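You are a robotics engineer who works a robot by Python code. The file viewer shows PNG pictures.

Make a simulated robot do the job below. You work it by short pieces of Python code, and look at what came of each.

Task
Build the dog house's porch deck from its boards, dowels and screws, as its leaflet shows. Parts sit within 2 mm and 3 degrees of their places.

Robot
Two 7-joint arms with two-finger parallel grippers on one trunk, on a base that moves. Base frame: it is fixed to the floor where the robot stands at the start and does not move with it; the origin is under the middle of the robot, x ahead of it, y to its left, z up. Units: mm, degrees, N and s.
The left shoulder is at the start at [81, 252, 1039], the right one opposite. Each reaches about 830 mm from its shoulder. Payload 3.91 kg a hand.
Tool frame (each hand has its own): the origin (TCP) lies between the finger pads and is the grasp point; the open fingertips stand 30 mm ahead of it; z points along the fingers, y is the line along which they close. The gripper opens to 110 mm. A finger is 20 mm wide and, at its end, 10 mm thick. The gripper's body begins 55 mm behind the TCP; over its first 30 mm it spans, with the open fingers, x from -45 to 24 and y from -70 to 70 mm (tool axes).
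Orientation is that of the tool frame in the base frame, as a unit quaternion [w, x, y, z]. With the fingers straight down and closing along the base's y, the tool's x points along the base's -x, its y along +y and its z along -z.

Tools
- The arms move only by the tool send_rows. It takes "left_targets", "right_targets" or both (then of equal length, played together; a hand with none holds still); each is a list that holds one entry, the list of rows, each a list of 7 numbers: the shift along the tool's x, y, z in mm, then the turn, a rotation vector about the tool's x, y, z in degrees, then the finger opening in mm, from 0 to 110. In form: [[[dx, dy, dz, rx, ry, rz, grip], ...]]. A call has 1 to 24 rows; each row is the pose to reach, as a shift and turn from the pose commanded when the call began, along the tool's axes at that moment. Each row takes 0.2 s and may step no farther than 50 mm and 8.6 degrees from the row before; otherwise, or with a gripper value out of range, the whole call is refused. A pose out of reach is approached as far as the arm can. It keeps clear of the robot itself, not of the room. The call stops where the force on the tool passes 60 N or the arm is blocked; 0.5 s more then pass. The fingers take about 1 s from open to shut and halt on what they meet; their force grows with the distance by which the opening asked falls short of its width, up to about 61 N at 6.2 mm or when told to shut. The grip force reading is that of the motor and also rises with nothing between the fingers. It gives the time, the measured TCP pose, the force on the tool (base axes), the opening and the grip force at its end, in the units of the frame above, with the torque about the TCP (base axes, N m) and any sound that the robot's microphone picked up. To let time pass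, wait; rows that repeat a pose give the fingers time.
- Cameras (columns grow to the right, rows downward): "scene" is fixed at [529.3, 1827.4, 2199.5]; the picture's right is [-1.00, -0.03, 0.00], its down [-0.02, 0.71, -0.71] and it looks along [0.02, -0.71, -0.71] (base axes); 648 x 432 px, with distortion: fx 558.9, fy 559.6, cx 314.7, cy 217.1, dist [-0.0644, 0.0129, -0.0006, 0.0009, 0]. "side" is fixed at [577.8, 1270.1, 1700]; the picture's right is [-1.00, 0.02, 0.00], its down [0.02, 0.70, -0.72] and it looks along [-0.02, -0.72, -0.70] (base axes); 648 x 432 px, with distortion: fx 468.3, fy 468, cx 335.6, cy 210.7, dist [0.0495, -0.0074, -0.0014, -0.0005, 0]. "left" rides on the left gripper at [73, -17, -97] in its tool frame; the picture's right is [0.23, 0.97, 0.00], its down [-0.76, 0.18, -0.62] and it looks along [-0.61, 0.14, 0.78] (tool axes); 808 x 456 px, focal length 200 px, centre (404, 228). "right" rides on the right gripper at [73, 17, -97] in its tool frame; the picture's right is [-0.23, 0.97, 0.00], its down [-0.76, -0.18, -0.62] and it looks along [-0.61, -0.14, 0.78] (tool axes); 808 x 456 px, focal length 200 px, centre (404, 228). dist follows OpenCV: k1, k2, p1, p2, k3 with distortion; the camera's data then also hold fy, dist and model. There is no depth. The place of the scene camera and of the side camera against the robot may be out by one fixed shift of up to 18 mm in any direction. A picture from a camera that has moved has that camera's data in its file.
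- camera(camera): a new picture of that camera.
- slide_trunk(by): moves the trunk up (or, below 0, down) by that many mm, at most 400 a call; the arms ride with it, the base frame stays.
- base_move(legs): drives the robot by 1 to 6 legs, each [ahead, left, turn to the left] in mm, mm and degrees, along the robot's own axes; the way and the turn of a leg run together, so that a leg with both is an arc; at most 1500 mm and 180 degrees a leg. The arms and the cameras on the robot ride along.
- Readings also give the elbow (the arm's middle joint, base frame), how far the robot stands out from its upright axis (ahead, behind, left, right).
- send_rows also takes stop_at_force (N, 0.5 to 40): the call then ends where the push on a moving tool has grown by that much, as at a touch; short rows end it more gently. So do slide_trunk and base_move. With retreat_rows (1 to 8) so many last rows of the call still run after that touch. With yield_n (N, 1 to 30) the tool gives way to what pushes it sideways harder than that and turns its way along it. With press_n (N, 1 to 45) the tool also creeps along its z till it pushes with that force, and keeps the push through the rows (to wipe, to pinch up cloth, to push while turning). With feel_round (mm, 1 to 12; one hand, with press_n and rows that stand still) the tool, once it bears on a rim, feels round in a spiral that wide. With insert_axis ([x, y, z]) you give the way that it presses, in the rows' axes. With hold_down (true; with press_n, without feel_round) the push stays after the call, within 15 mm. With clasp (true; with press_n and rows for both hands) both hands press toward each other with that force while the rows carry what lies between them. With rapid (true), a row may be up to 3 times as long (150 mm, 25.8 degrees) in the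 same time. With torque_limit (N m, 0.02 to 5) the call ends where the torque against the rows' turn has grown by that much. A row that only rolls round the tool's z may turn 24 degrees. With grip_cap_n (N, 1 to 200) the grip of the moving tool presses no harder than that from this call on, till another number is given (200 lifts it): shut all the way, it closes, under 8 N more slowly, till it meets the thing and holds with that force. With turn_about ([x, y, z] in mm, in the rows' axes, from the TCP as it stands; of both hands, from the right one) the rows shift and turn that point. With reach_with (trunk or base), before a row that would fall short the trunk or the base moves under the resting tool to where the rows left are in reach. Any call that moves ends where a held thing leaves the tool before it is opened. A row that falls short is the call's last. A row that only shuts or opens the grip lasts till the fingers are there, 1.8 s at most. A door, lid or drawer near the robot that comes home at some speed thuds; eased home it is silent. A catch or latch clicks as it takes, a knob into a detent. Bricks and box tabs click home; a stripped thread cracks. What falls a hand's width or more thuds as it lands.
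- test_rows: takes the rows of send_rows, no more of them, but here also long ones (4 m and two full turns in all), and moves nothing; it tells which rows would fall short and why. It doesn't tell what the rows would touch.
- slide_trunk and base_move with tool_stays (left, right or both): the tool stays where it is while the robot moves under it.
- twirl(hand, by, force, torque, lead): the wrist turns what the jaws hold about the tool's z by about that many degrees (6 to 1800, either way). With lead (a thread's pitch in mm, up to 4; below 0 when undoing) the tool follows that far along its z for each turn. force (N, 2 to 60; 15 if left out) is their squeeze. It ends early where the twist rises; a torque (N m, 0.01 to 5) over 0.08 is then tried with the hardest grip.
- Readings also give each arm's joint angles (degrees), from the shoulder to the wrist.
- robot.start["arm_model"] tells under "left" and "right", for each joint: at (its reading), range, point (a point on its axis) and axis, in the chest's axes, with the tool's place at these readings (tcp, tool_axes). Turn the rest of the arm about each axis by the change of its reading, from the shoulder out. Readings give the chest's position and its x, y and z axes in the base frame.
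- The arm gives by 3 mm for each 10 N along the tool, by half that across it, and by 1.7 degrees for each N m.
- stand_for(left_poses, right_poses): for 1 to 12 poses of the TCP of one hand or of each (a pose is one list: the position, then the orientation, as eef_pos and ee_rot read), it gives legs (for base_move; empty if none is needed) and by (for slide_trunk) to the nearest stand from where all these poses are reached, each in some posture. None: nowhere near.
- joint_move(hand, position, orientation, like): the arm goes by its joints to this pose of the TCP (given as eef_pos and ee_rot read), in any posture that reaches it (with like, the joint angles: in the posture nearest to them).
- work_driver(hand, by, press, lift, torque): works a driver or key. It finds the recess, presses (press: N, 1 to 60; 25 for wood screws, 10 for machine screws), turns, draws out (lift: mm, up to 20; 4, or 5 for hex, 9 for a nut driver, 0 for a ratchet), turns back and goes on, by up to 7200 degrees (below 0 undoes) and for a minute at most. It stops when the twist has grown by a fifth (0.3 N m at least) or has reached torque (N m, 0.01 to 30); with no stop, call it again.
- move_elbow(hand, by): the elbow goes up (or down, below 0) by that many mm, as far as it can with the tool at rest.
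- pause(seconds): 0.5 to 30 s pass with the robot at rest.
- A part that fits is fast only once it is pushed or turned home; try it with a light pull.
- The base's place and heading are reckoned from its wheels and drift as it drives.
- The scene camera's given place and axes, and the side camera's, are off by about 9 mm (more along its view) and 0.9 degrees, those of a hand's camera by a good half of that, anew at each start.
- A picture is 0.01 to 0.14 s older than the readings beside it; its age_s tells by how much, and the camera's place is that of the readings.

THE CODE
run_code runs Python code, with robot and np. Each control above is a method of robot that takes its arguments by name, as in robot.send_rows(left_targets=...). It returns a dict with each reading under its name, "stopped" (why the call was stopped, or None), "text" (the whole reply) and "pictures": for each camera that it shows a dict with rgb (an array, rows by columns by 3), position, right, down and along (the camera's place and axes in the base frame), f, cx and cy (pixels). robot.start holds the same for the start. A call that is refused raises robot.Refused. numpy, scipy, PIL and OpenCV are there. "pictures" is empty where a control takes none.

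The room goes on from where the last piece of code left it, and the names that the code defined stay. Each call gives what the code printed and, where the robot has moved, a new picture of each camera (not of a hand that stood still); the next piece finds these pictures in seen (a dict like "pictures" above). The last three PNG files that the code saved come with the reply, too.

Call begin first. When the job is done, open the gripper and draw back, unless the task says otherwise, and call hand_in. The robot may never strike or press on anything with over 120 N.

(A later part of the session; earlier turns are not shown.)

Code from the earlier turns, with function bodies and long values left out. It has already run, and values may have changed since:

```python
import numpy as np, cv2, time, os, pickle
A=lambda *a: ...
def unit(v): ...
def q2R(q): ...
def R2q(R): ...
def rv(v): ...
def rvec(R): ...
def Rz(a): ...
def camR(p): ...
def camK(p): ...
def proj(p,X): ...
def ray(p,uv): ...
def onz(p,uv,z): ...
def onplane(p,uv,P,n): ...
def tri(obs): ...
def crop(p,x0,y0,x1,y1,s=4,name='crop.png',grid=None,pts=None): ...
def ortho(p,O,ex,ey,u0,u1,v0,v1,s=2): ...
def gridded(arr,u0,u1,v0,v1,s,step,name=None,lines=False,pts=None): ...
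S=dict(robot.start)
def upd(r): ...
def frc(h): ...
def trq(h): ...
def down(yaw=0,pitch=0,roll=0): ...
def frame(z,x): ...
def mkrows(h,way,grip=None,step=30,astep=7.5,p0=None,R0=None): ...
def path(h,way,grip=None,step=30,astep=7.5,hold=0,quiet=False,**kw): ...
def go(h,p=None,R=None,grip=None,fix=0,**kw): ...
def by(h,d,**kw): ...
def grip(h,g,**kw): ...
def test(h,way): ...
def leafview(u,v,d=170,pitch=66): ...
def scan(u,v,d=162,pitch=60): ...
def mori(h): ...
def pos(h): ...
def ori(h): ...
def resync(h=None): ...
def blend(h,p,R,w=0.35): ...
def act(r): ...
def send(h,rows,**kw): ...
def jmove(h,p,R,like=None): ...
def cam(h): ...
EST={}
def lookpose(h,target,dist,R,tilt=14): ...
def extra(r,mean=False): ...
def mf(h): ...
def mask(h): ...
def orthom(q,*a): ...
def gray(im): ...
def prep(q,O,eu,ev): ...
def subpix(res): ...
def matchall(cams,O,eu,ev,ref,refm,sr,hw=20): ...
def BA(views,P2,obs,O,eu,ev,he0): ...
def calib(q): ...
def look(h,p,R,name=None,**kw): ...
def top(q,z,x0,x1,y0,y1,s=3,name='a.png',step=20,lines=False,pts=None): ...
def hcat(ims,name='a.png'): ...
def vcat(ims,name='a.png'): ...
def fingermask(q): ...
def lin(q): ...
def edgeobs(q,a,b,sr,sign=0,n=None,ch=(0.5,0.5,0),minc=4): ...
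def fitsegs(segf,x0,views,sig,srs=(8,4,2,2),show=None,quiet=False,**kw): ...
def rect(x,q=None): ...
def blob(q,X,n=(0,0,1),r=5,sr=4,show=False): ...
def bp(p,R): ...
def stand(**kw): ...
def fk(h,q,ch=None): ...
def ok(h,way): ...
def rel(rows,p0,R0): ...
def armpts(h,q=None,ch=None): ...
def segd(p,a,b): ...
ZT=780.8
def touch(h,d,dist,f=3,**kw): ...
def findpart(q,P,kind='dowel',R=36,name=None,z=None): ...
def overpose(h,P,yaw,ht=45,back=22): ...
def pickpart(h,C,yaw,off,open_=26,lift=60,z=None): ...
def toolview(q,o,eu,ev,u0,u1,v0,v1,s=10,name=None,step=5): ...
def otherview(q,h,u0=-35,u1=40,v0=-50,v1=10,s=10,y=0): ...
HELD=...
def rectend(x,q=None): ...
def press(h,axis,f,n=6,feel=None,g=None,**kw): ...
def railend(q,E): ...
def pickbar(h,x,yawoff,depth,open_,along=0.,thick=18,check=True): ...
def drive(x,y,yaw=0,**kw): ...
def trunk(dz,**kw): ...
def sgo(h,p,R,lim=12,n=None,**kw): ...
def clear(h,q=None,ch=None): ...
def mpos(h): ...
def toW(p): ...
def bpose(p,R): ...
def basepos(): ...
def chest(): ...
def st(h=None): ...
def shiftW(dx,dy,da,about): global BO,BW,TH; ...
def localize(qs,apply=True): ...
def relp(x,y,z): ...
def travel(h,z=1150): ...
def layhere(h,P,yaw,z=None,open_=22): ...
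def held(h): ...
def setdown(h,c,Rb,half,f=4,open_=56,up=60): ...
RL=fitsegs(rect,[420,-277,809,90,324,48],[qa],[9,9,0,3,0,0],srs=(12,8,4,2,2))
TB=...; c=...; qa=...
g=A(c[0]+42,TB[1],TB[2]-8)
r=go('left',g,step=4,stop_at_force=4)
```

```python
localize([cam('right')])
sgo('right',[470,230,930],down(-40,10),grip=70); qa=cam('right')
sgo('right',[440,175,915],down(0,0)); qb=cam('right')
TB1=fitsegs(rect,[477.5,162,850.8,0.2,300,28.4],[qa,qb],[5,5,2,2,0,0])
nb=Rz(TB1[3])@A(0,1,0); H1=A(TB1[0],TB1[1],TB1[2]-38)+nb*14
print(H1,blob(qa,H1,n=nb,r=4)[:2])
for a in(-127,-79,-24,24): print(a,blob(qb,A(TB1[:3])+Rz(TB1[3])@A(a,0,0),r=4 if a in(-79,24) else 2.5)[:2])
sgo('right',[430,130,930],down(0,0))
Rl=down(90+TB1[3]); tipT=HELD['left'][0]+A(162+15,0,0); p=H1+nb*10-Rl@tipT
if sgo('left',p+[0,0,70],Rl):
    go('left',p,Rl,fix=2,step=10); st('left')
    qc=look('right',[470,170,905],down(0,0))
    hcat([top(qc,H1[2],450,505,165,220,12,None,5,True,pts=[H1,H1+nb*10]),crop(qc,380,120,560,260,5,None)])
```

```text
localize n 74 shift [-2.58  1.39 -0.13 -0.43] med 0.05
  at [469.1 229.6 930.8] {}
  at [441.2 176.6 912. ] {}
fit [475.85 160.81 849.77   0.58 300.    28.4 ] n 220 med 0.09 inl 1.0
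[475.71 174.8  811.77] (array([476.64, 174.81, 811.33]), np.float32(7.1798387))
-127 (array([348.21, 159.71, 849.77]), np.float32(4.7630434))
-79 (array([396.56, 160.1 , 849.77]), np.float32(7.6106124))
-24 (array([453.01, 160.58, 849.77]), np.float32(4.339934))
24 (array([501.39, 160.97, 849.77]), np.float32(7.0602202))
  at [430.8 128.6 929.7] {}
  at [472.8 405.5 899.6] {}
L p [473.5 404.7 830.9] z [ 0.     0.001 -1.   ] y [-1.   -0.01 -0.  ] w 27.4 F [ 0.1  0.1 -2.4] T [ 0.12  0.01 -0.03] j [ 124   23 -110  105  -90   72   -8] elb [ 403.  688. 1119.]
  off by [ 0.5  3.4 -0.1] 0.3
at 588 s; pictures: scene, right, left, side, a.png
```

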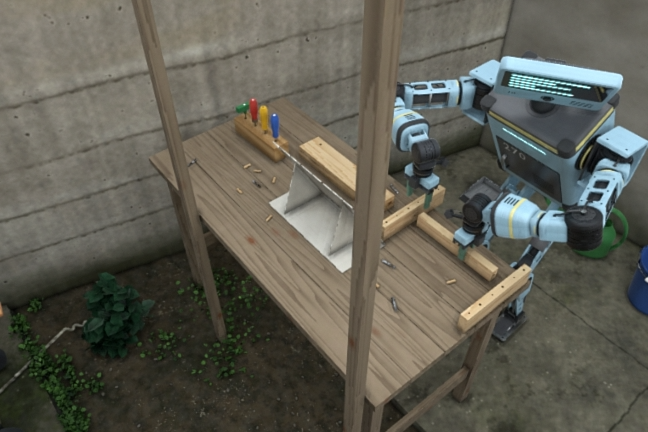

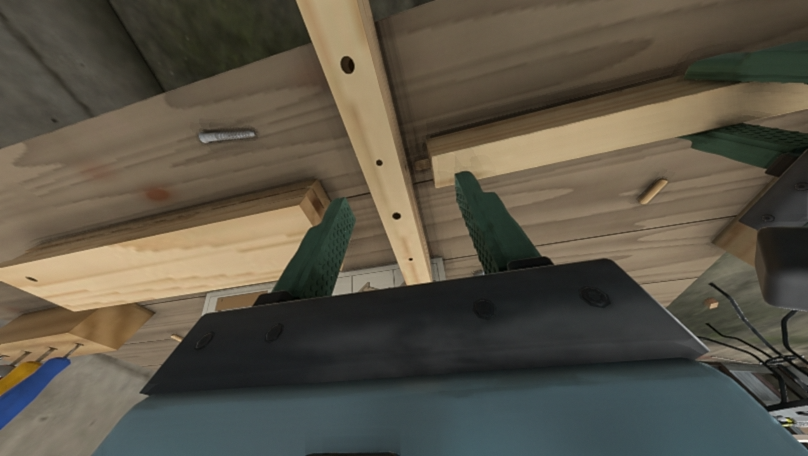

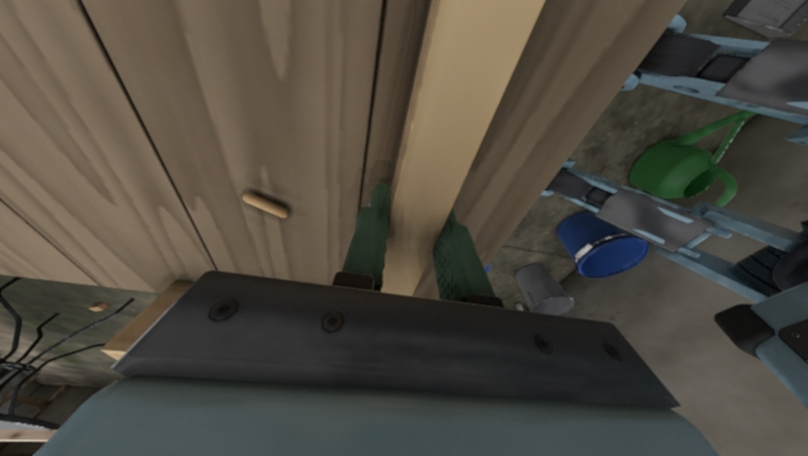

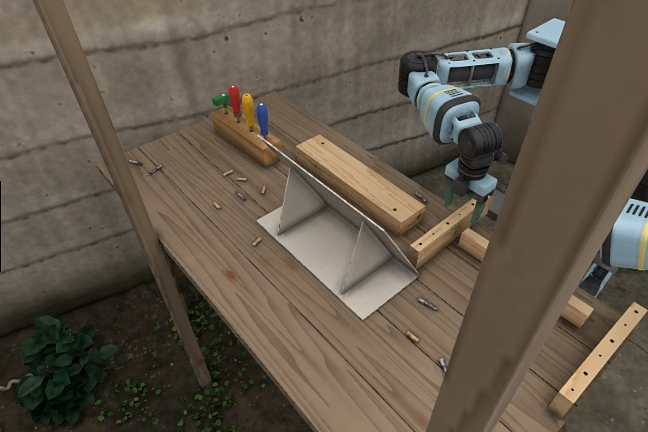

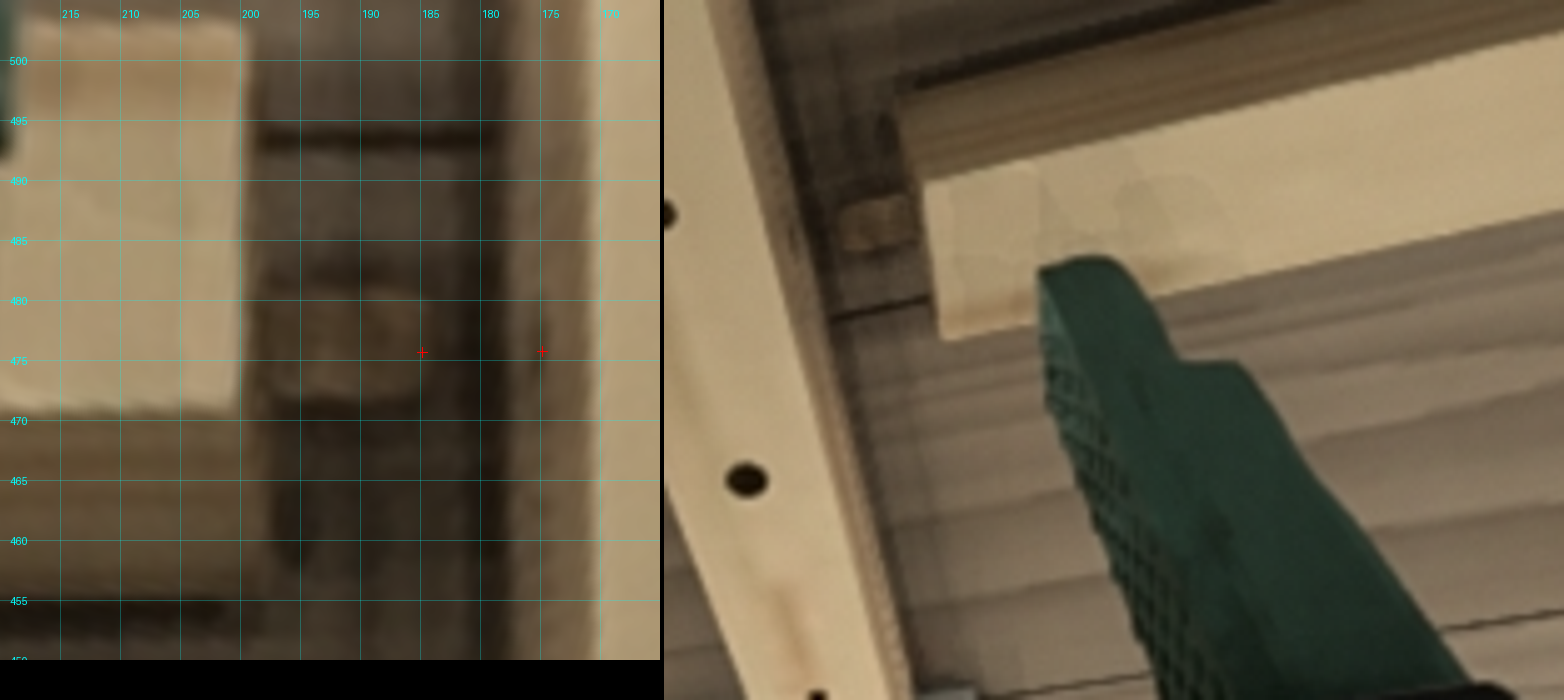

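```python
qd=look('right',[420,185,900],down(0,35))
TBb=fitsegs(rect,TB1,[qc,qd],[5,5,2,2,0,0])
def railtop(x,q=None):
    "end centre x,y,z; yaw towards the end; pitch; width"
    c=A(x[:3]); Rr=Rz(x[3])@rv([0,x[4],0]); u=Rr[:,0]; v=Rr[:,1]*x[5]/2; m=c-u*30
    return [(c+v,c-v,m),(c+v,c+v-u*170,m),(c-v,c-v-u*170,m)]
E=fitsegs(railtop,[475.5,199.5,836,-89.4,0,28.4],[qc,qd],[5,5,3,2,2,0])
print('rail top - bearer top',E[2]-TBb[2])
hcat([top(qd,H1[2],450,505,165,220,12,None,5,True,pts=[H1,H1+nb*10]),crop(qd,380,60,560,200,5,None)])
```

```text
fit [474.94 161.02 850.04   0.55 300.    28.4 ] n 215 med 0.14 inl 1.0
fit [476.73 198.39 835.25 -89.62  -0.35  28.4 ] n 217 med 0.24 inl 1.0
rail top - bearer top -14.786901919724414
at 590 s; pictures: scene, right, side, a.png
```

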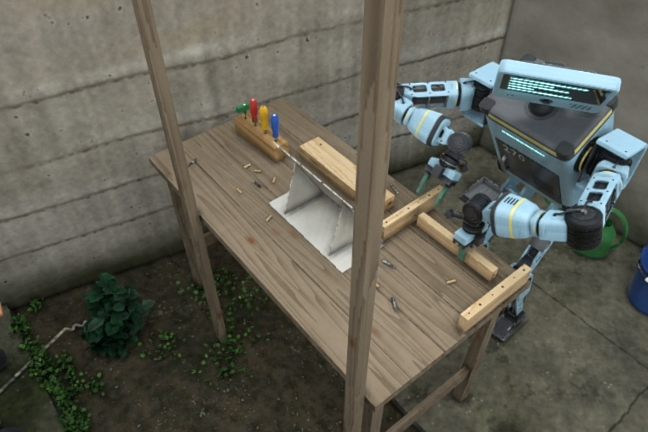

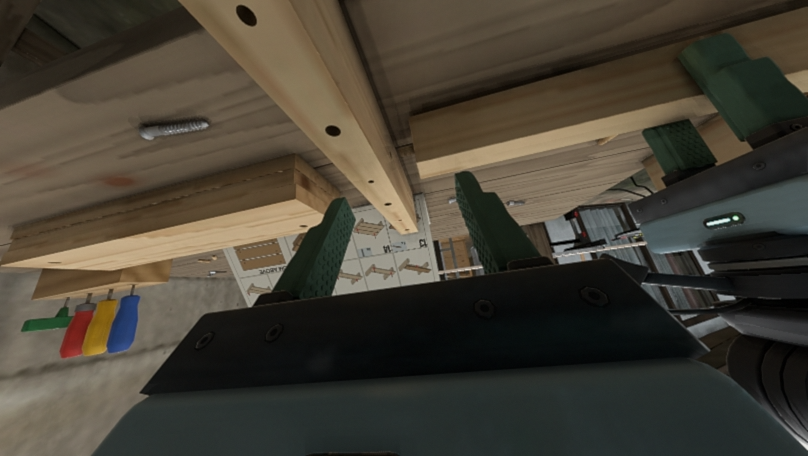

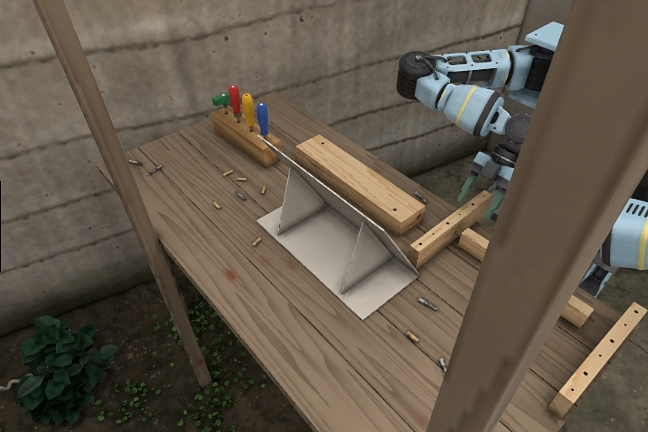

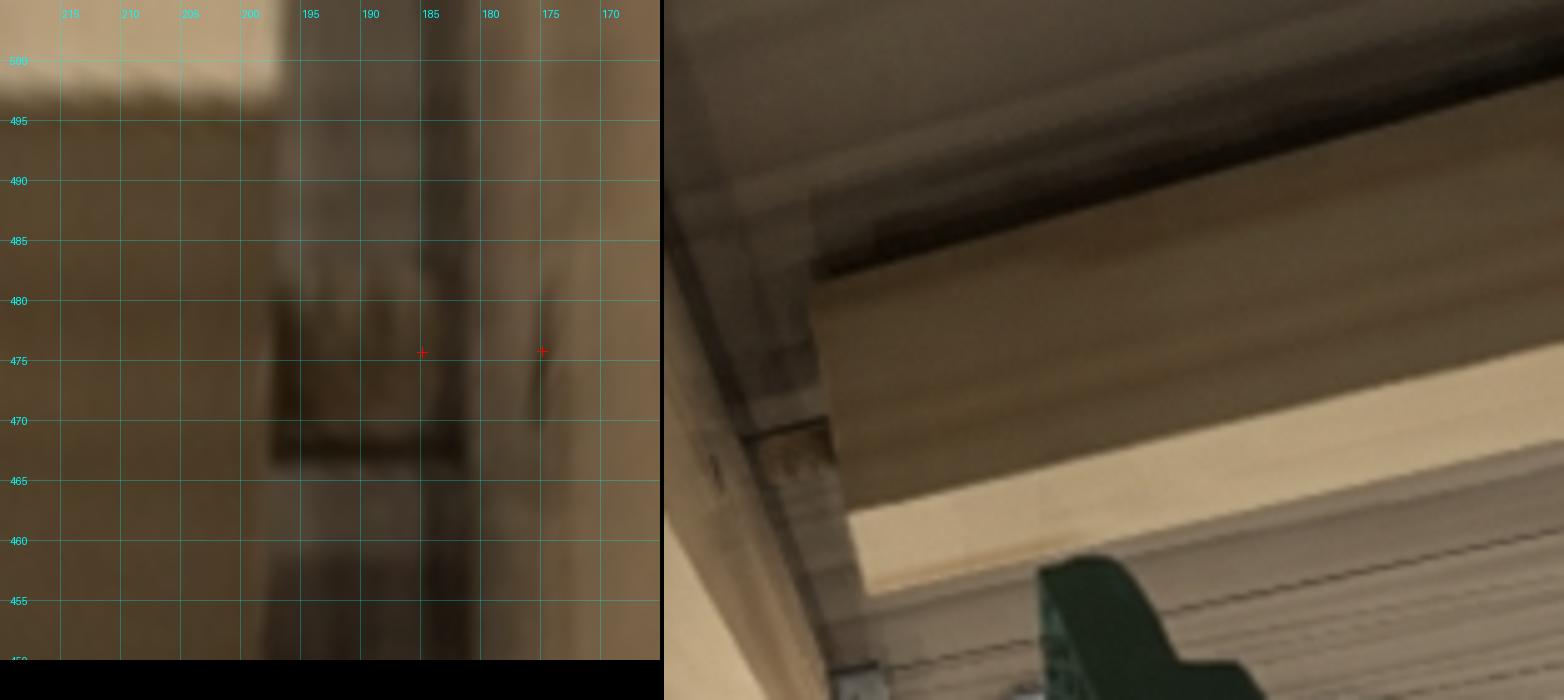

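```python
sgo('right',[450,120,930],down(-45),grip=0); Rr=down(-90+TBb[3])
pb=A(H1[0],H1[1],0)-nb*(28+10); pb[2]=818
sgo('right',pb-nb*8+[0,0,80],Rr); go('right',pb-nb*8,Rr,step=8,fix=2); qa=cam('right')
TBc=fitsegs(rect,TBb,[qa],[0,5,0,2,0,0]); gap=(TBc[1]-14-qa['tp'][1])-10; print('gap',gap)
by('right',nb*(gap-1.2),step=2)
by('left',[0,0,0.4]); p0=pos('left')
r=touch('left',-nb,16,5); print('went',pos('left')-p0,frc('right'))
qa=cam('right'); top(qa,836,440,510,140,215,10,'a.png',5,True)
```

```text
at [449.7 120.  930.4] {}
  at [475.9 128.6 898.5] {}
fit [474.94 161.01 850.04   0.47 300.    28.4 ] n 125 med 0.2 inl 0.79
gap 8.17043688629613
  touch: none [474.1 389.  831.6] [-1.2  3.1 -1.8]
went [  0.52 -15.63   0.01] [-0.03 -1.98 -0.4 ]
at 601 s; pictures: scene, right, left, side, a.png
```

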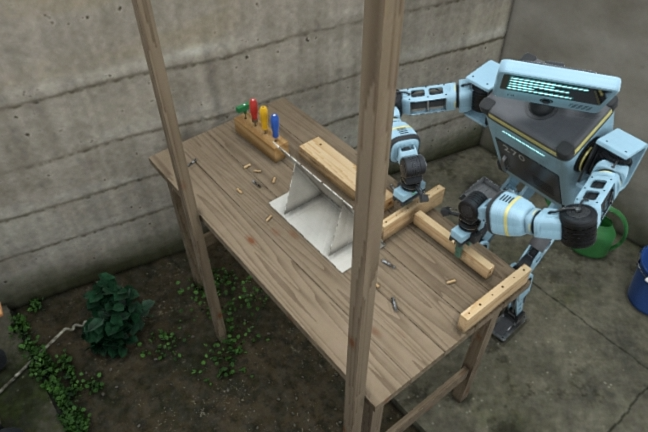

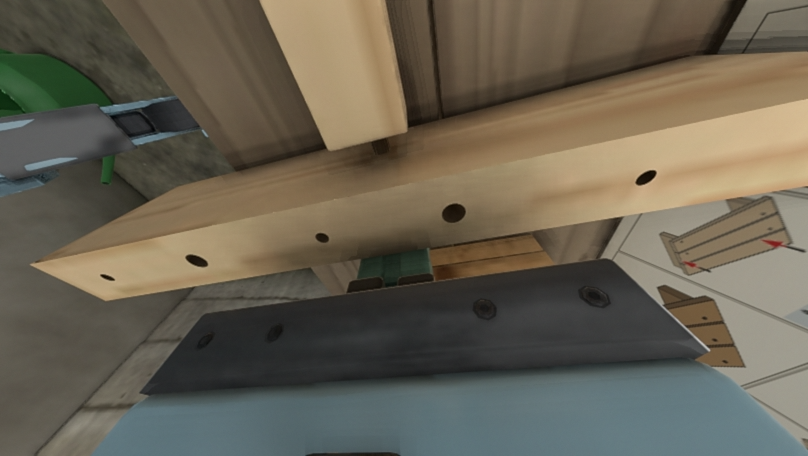

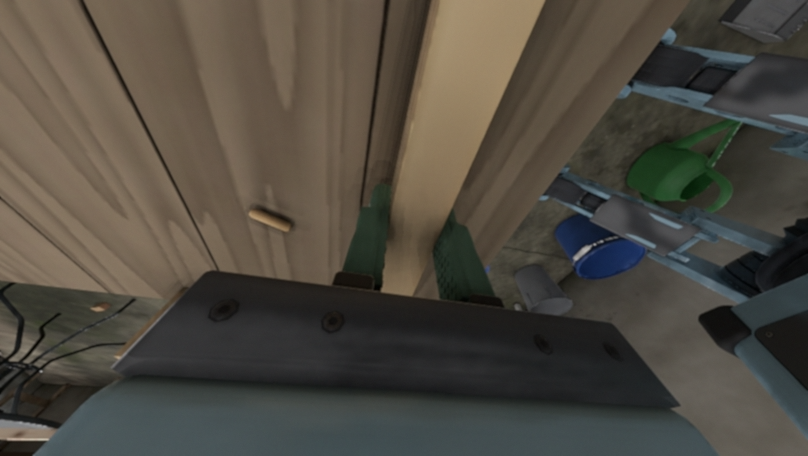

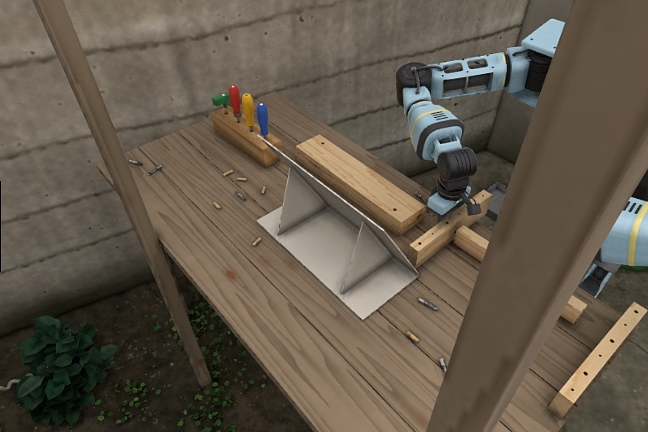

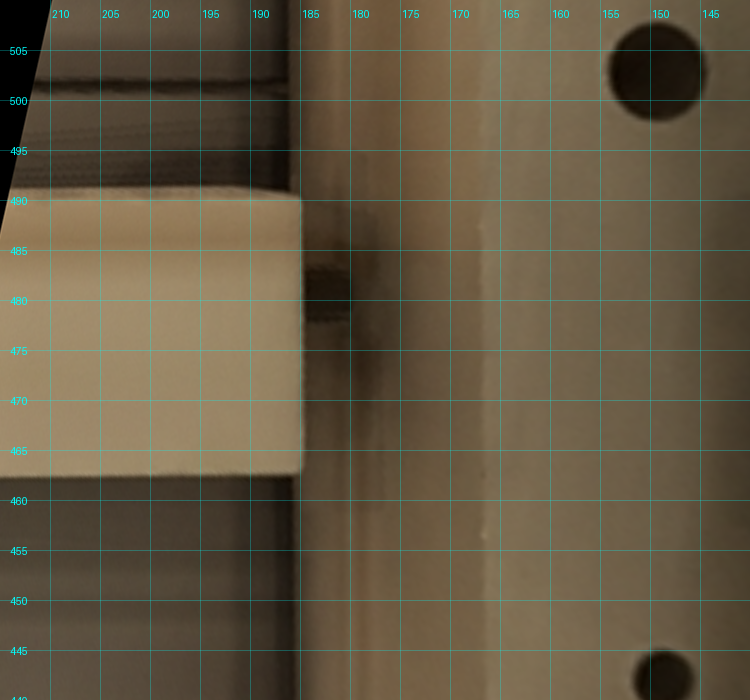

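```python
ims=[]
for f,n in((20,10),(36,14),(45,14)):
    r=press('left',[1,0,0],f,n=n); qa=cam('right'); print('  L-R',(mpos('left')-mpos('right')).round(1),frc('right').round(1),trq('left').round(2))
    ims.append(crop(qa,300,110,460,230,3.3,None))
hcat(ims); st()
```

```text
press:  | went [10.8 -1.   1. ] F [-0.5 16.3 -1. ] w 27.4
  L-R [ -1.6 249.9  12.6] [  0.3 -15.2   0.1] [-0.1  -0.03 -0.09]
  press:  | went [12.4  0.7  1. ] F [-0.2 35.  -1.2] w 27.4
  L-R [ -2.9 242.1  11.9] [  0.6 -33.2   2.6] [ 0.02  0.02 -0.11]
  press:  | went [ 4.2 -2.4  1.1] F [-1.4 44.8 -2. ] w 27.4
  L-R [ -0.4 241.4   9.7] [  0.3 -40.9   4.3] [ 0.36 -0.04 -0.22]
L p [477.  361.7 828.3] z [-0.003  0.036 -0.999] y [-1.    -0.012  0.003] w 27.4 F [-1.4 44.8 -2. ] T [ 0.36 -0.04 -0.22] j [ 125   15 -109   99  -88   74   -6] elb [ 414.  641. 1115.]
R p [477.7 120.2 818.7] z [ 0.001 -0.009 -1.   ] y [ 1.    -0.007  0.001] w 0.2 F [  0.3 -40.9   4.3] T [ 0.38 -0.02  0.06] j [ 109   47  -91  112 -101   85  -25] elb [ 317. -142. 1047.]
at 610 s; pictures: scene, right, left, side, a.png
```

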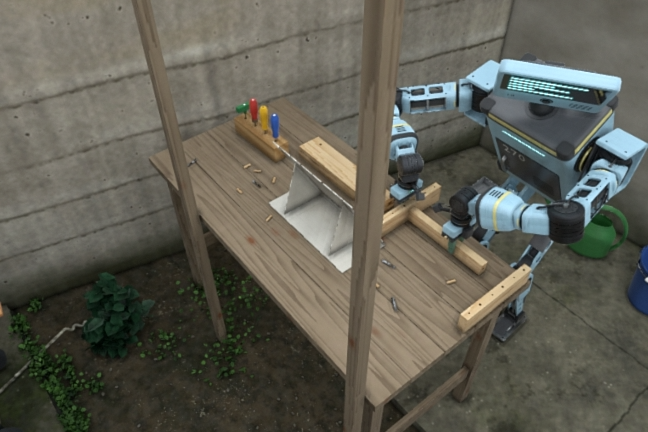

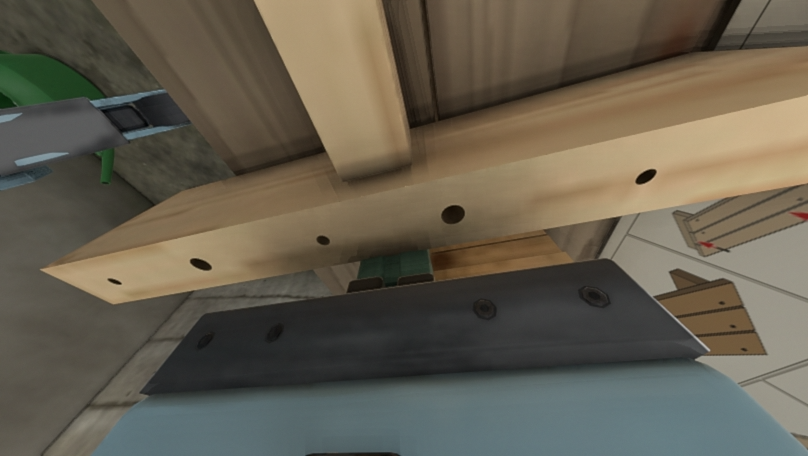

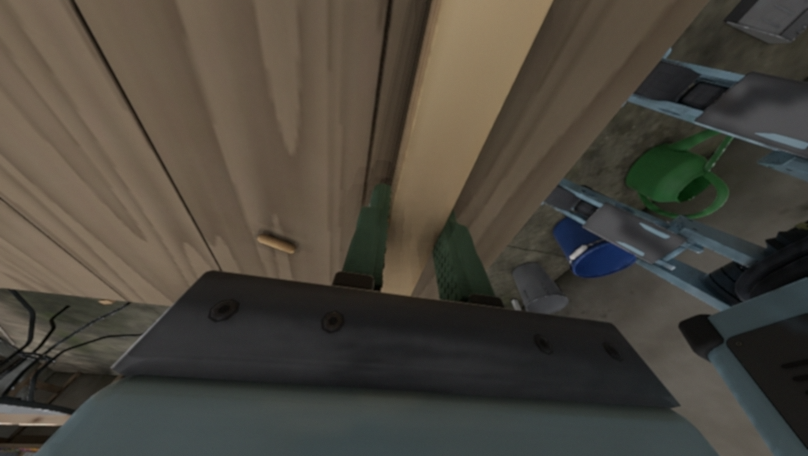

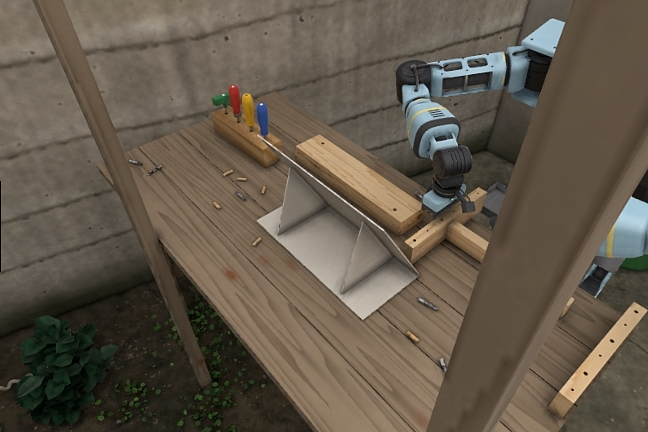

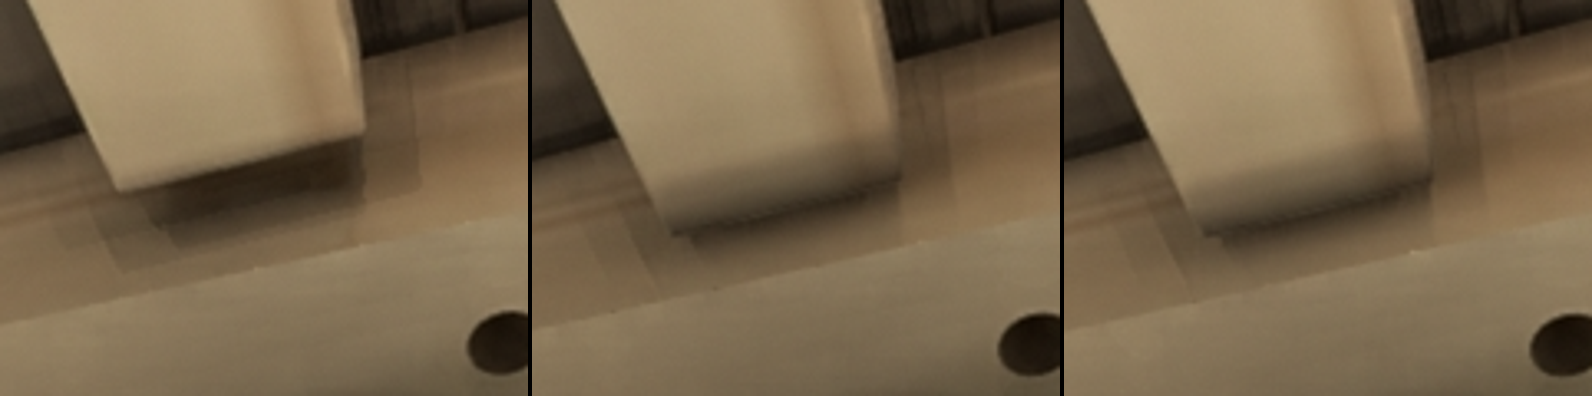

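```python
r=press('left',[1,0,0],1,n=12); resync(); st()
by('right',[0,-8,0],step=3); by('right',[0,0,110])
touch('left',[0,0,-1],6,2); grip('left',56); by('left',[0,0,90])
qa=look('right',[475,215,925],down(-90),grip=56); qb=look('left',[480,400,915],down(90))
sgo('right',[440,160,930],down(-20,10)); qc=cam('right')
def bar(x,q=None):
    "cx,cy,z,yaw,length,width,roll(about its length),pitch"
    c=A(x[:3]); Rr=Rz(x[3])@rv([x[6],x[7],0]); u=Rr[:,0]*x[4]/2; v=Rr[:,1]*x[5]/2
    P=[c+u+v,c-u+v,c-u-v,c+u-v]; return [(P[i],P[(i+1)%4],c) for i in range(4)]
TB1=fitsegs(rect,[477,155,850.3,0.3,300,28.4],[qa,qc],[6,6,2,2,0,0])
E=fitsegs(railtop,[476,493,829,90.3,1.2,28.4],[qb,qa,qc],[6,6,4,2,2,0])
sgo('left',[560,440,900],down(30)); p,R=overpose('left',A(580,443,ZT),-22+0); print(p)
```

```text
press:  | went [-15.6   2.2  -1.7] F [ 0.5  2.1 -5.8] w 27.4
L p [474.6 377.2 830.6] z [-0.003  0.025 -1.   ] y [-1.    -0.012  0.002] w 27.4 F [ 0.5  2.1 -5.8] T [ 0.72 -0.01  0.  ] j [ 126   18 -109  102  -88   73   -6] elb [ 411.  661. 1114.]
R p [475.9 135.1 817.3] z [ 0.002  0.001 -1.   ] y [1.    0.008 0.002] w 0.2 F [-1.  -2.5  0.7] T [0.01 0.03 0.04] j [ 109   45  -91  112 -101   84  -24] elb [ 331. -137. 1047.]
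  touch: force [474.3 377.3 827. ] [ 0.6  0.2 -1.2]
  off by [ 1.  -3.8  2.3] 4.4
  off by [-0.7 -3.   2.3] 1.6
  at [439.9 160.2 929.6] {}
fit [476.2  160.25 852.6    0.54 300.    28.4 ] n 147 med 0.16 inl 0.98
fit [473.61 495.4  830.21  90.36   0.61  28.4 ] n 110 med 0.18 inl 0.86
  at [559.6 440.8 899.5] {}
[625.5  435.31 855.8 ]
at 626 s; pictures: scene, right, left, side
```

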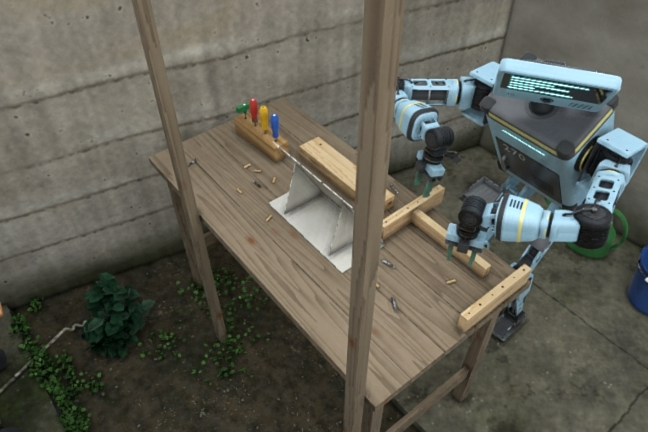

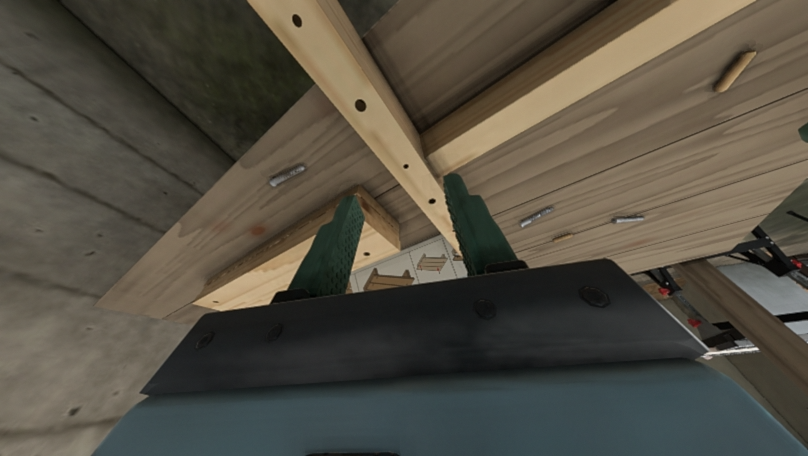

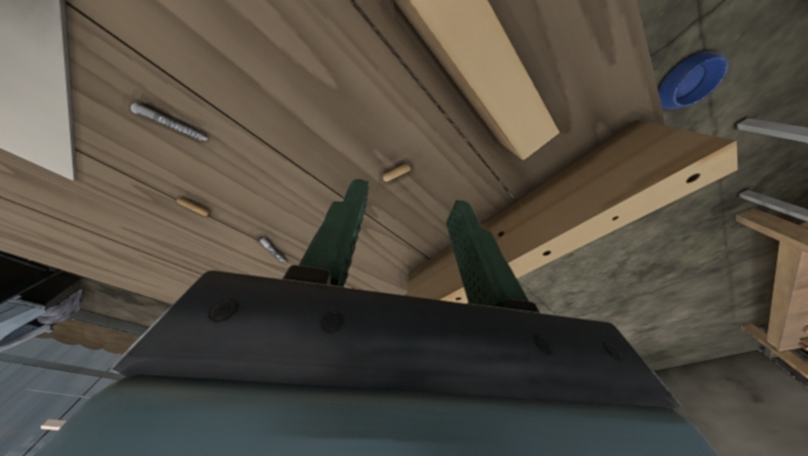

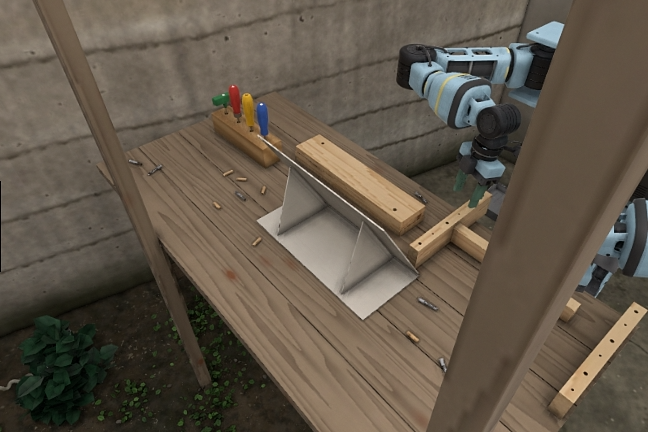

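```python
q=look('left',p,R,grip=50,fix=1); C,d,img=findpart(q,(580,443)); yaw=np.degrees(np.arctan2(d[1],d[0])); yaw=(yaw+90)%180-90
pickpart('left',C,yaw,9,lift=100)
q=cam('left'); i1=toolview(q,[0,0,26],[0,1,0],[1,0,0],-20,20,-20,35,8); hcat([img,i1])
sgo('left',[520,560,930],down(90))
# right hand on the rail, 215 mm from its free end
ue=Rz(E[3])@A(1,0,0); g=A(E[:3])-ue*215; g[2]=835-8
sgo('right',g+[0,0,75],down(E[3]-180),fix=1); qa=cam('right')
E2=fitsegs(railtop,[g[0],g[1]+75,834,E[3],1.3,28.4],[qa],[5,0,0,2,0,0]); st()
```

```text
dowel at [578.8 442.7 784.8] dir 160.3 score 0.81
  touch: force [587.7 439.4 810.2] [-0.2  0.6  0.2]
  width 5.8 gf 60.3 [-0.4  0.3  0.5]
  lifted width 5.8
  at [518.9 559.6 929.2] {}
  at [474.4 280.1 901.5] {}
fit [475.64 355.41 834.    90.55   1.3   28.4 ] n 103 med 0.14 inl 1.0
L p [518.9 559.6 929.2] z [-0.002  0.001 -1.   ] y [-1.     0.001  0.002] w 5.8 F [-0.4 -0.9 -1.1] T [0.   0.04 0.02] j [ 131   46 -103  105  -83   84  -32] elb [ 333.  805. 1151.]
R p [474.5 279.7 901. ] z [ 0.001 -0.    -1.   ] y [1.    0.007 0.001] w 55.9 F [-0.3 -0.2 -0.2] T [-0.    0.01  0.01] j [115  22 -87 104 -94  92 -10] elb [ 396.  -17. 1081.]
at 645 s; pictures: scene, right, left, side, a.png
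```

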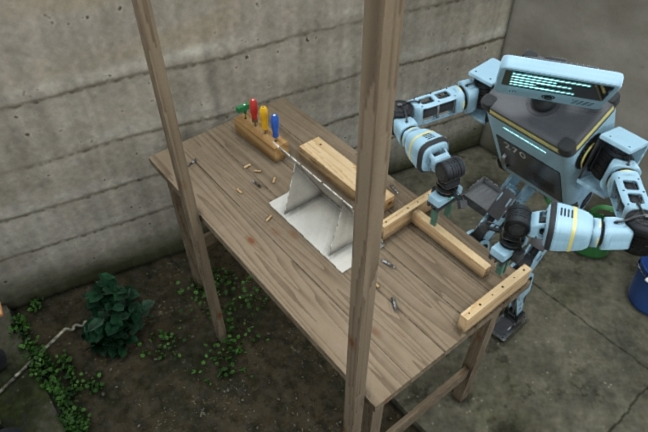

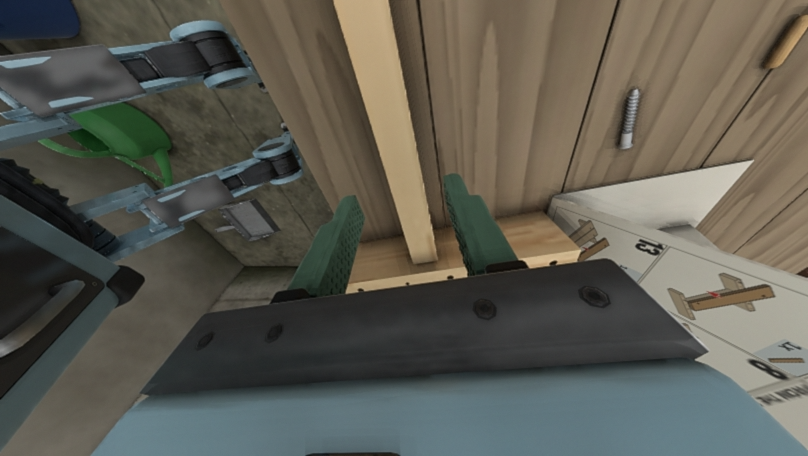

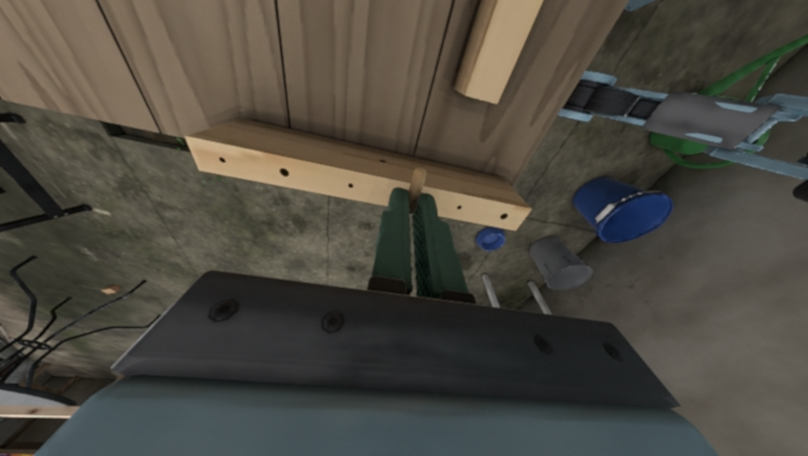

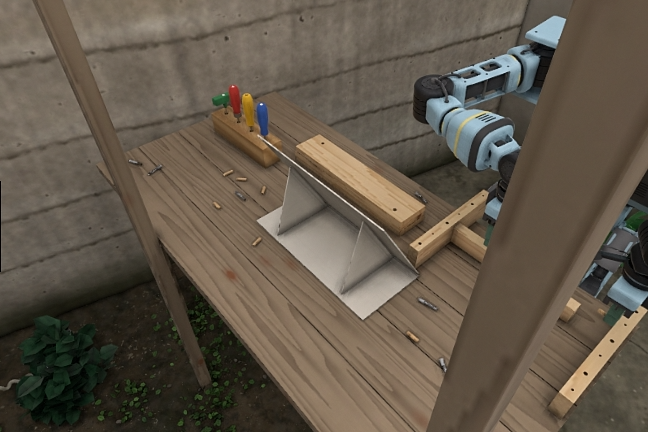

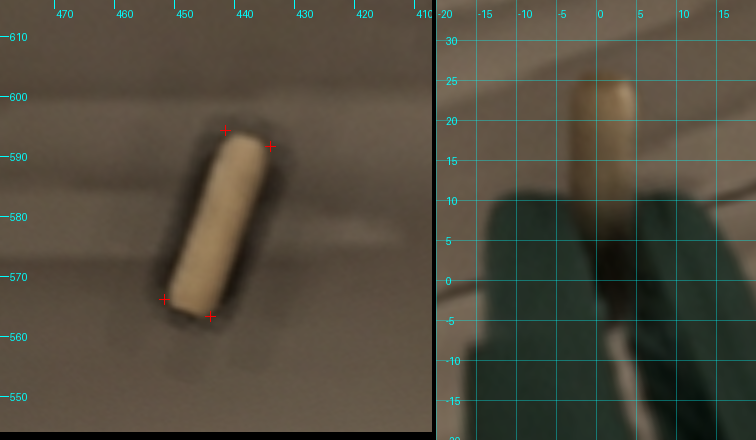

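```python
g[0]=E2[0]+0.7
r=go('right',g,down(E2[3]-180),step=4,stop_at_force=4); print(r['stopped']); grip('right',0); st('right')
Rl=Rz(E2[3])@rv([0,1.4,0])@down(0)
sgo('left',[474,535,880],Rl); qa=cam('left')
def railend2(x,q=None): return railtop([x[0],x[1],x[2],x[3],1.4,28.4])
E=fitsegs(railend2,[474,495.4,829,E2[3]],[qa],[5,5,0,2])
tip=A(24.8,0.6,25.7); H=A(E[:3])+[0,-0.6,-24]
go('left',H-Rl@(tip+A(6,0,0)),Rl,fix=2,step=6); qb=cam('left')
for sg in([5,5,0,2],[5,5,3,2]):
    Eb=fitsegs(railend2,E,[qb],sg); print('hole in tool',qb['tR'].T@(A(Eb[:3])+[0,-0.6,-24]-qb['tp']))
```

```text
None
R p [477.2 281.2 828. ] z [ 0.001  0.    -1.   ] y [1.    0.008 0.001] w 27.8 F [-0.9  0.4 -0.2] T [ 0.02  0.06 -0.03] j [ 108   22  -91  101 -101   87  -11] elb [ 390.  -15. 1041.]
  at [474.2 534.9 880.7] {}
fit [475.95 496.41 829.    90.39] n 50 med 0.24 inl 0.98
  off by [ 1.5  2.5 -1.6] 0.3
fit [477.03 497.41 829.    90.35] n 35 med 0.05 inl 0.97
hole in tool [29.72 -0.94 25.94]
fit [477.98 496.4  831.58  90.37] n 52 med 0.04 inl 1.0
hole in tool [30.81 -1.89 23.39]
at 655 s; pictures: scene, right, left, side
```

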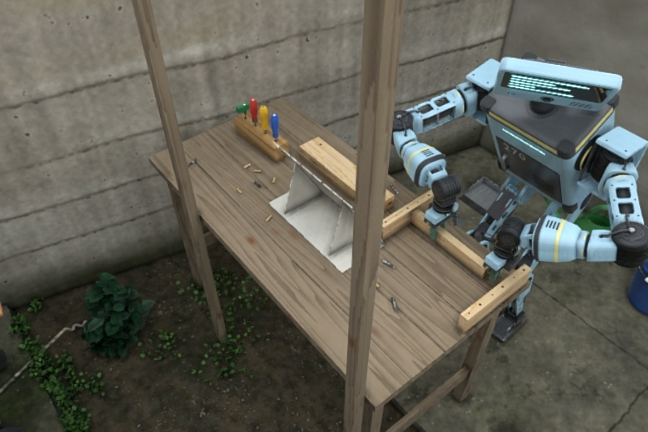

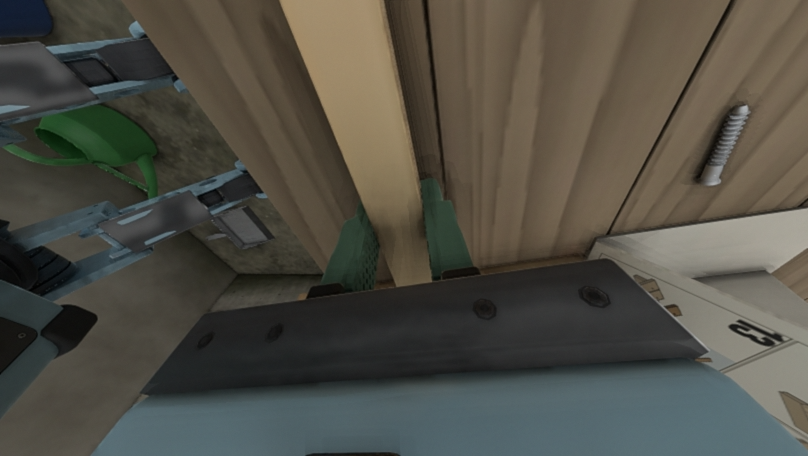

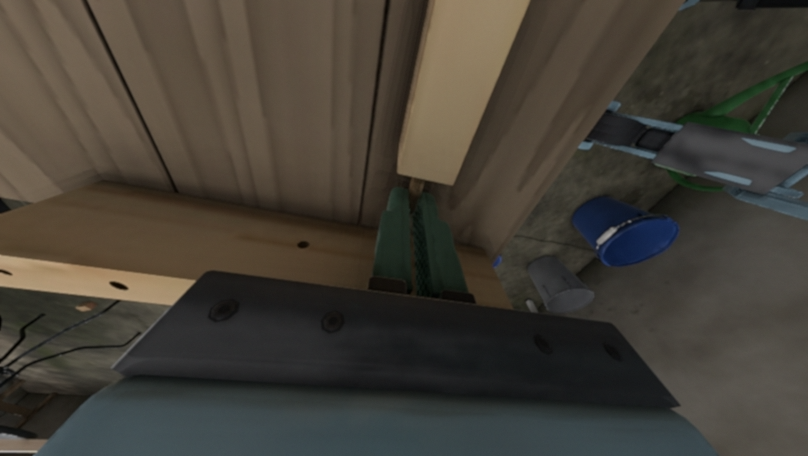

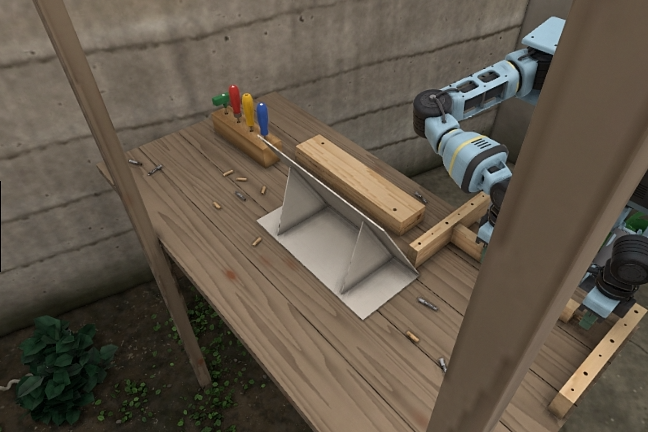

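```python
send('left',[[1,-2.0,-1.0,0,0,0,0]]*2)
def holeT(sg=[8,8,0,2],z=830.3):
    global Eb
    q=cam('left'); x0=A(Eb); x0[2]=z; Eb=fitsegs(railend2,x0,[q],sg,quiet=True); v=q['tR'].T@(A(Eb[:3])+[0,-0.6,-24]-q['tp']); print('  hole in tool',v.round(1)); return v
holeT()
r=touch('left',ori('left')[:,0],12,6); holeT()
```

```text
hole in tool [28.9  0.  25.7]
  touch: force [476.6 521.1 831.9] [-0.4 -0.2 -1.1]
  hole in tool [27.1 -0.3 26.2]
at 656 s; pictures: scene, left, side
```

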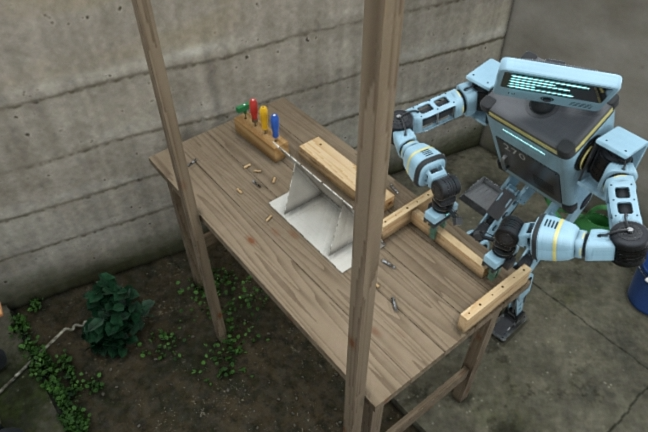

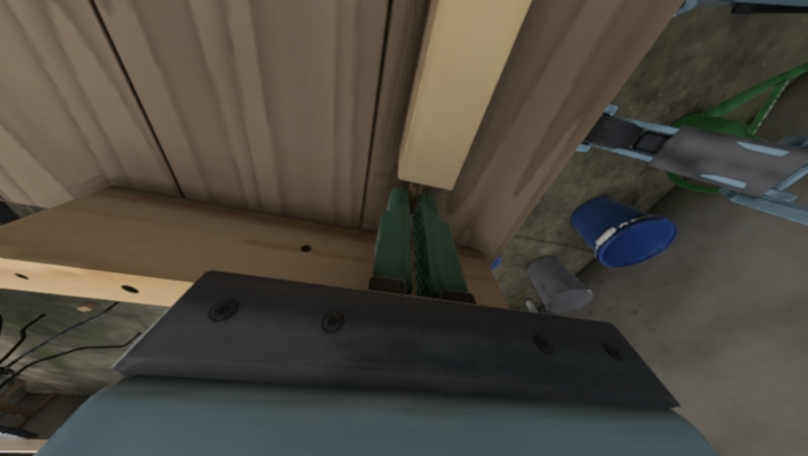

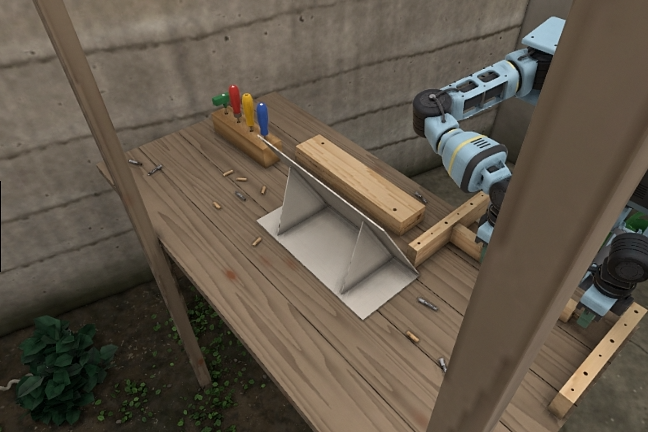

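```python
r=press('left',[1,0,0],22,n=6,feel=3); holeT(); holeT([8,8,3,2]); print(Eb); st()
```

```text
press: the left tool went since the first touch: [4.7, -4.5, 2.7] | stopped in row 6 (left hand): it sank and bears again, or is held from two sides; the commanded pose is now the measured one | went [ 6.7 -0.3 -2.6] F [0.5 1.3 0.4] w 5.8
  hole in tool [28.1 -0.6 24.8]
  hole in tool [29.3 -1.5 22.3]
[477.97 489.05 832.61  90.36]
L p [476.3 514.5 834.6] z [-0.003  0.135 -0.991] y [-1.    -0.009  0.002] w 5.8 F [0.5 1.3 0.4] T [0.03 0.04 0.  ] j [ 125   37 -109  111  -94   81  -15] elb [ 369.  765. 1113.]
R p [478.2 276.9 828.4] z [ 0.  0. -1.] y [1.    0.005 0.   ] w 27.8 F [-0.  -0.4 -0.1] T [-0.04  0.04 -0.04] j [ 109   22  -91  102 -101   87  -11] elb [ 390.  -18. 1040.]
at 664 s; pictures: scene, left, side
```

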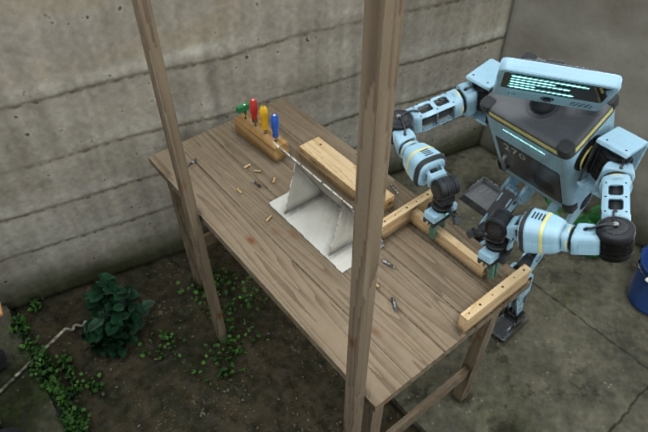

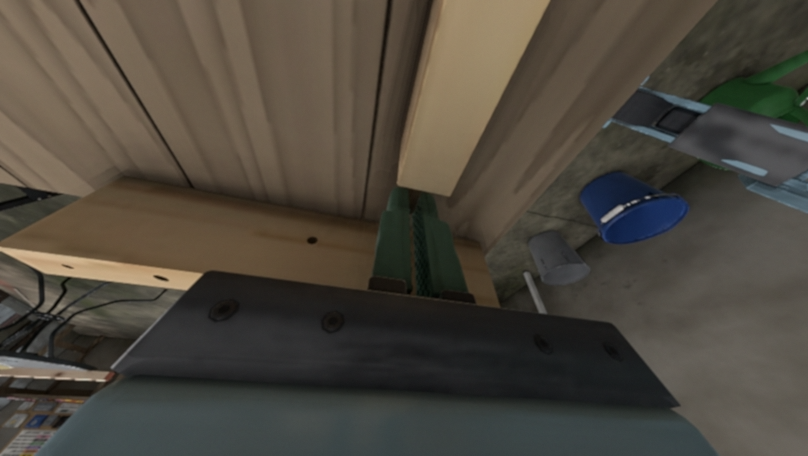

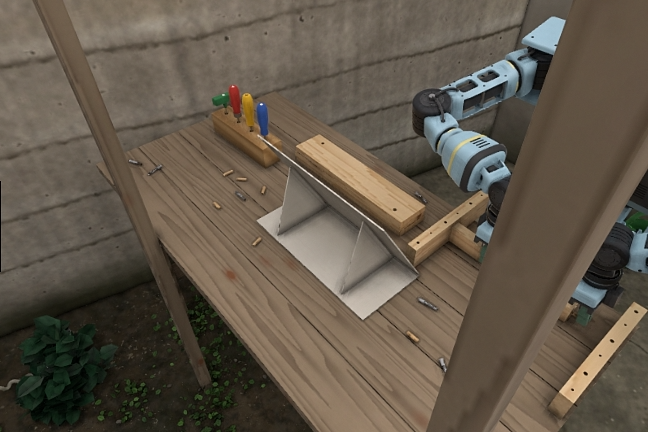

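```python
go('left',pos('left')+[0,12,0],step=4); go('left',pos('left')+[0,5,0],Rl,step=4)
q0=cam('left'); i1=toolview(q0,[0,0,26],[0,1,0],[1,0,0],-20,20,-20,35,8)
qa=look('left',[535,535,850],Rl,step=15); qb=look('left',[415,535,850],Rl,step=15)
Eb=fitsegs(railend2,[477,492,830,90.4],[q0,qa,qb],[6,6,4,2])
Ew=fitsegs(railtop,[*Eb,1.4,28.4],[q0,qa,qb],[6,6,4,2,2,2])
qc=look('left',[478,590,925],Rz(90)@rv([0,35,0])@down(0),step=15)
hb=blob(qc,A(Eb[:3])+[0,-0.6,-24],n=(0,1,0),r=4); print(hb)
i2=gridded(ortho(qc,[0,Eb[1]-0.6,0],[-1,0,0],[0,0,1],-500,-455,775,835,8),-500,-455,775,835,8,5,None,True)
hcat([i1,i2])
```

```text
fit [475.72 493.37 828.06  90.48] n 109 med 0.23 inl 0.72
fit [475.94 493.21 828.86  90.2    0.92  27.55] n 123 med 0.19 inl 0.89
(array([475.48, 492.77, 803.57]), np.float32(8.157443), array([411.77, 137.51]))
at 672 s; pictures: scene, left, side, a.png
```

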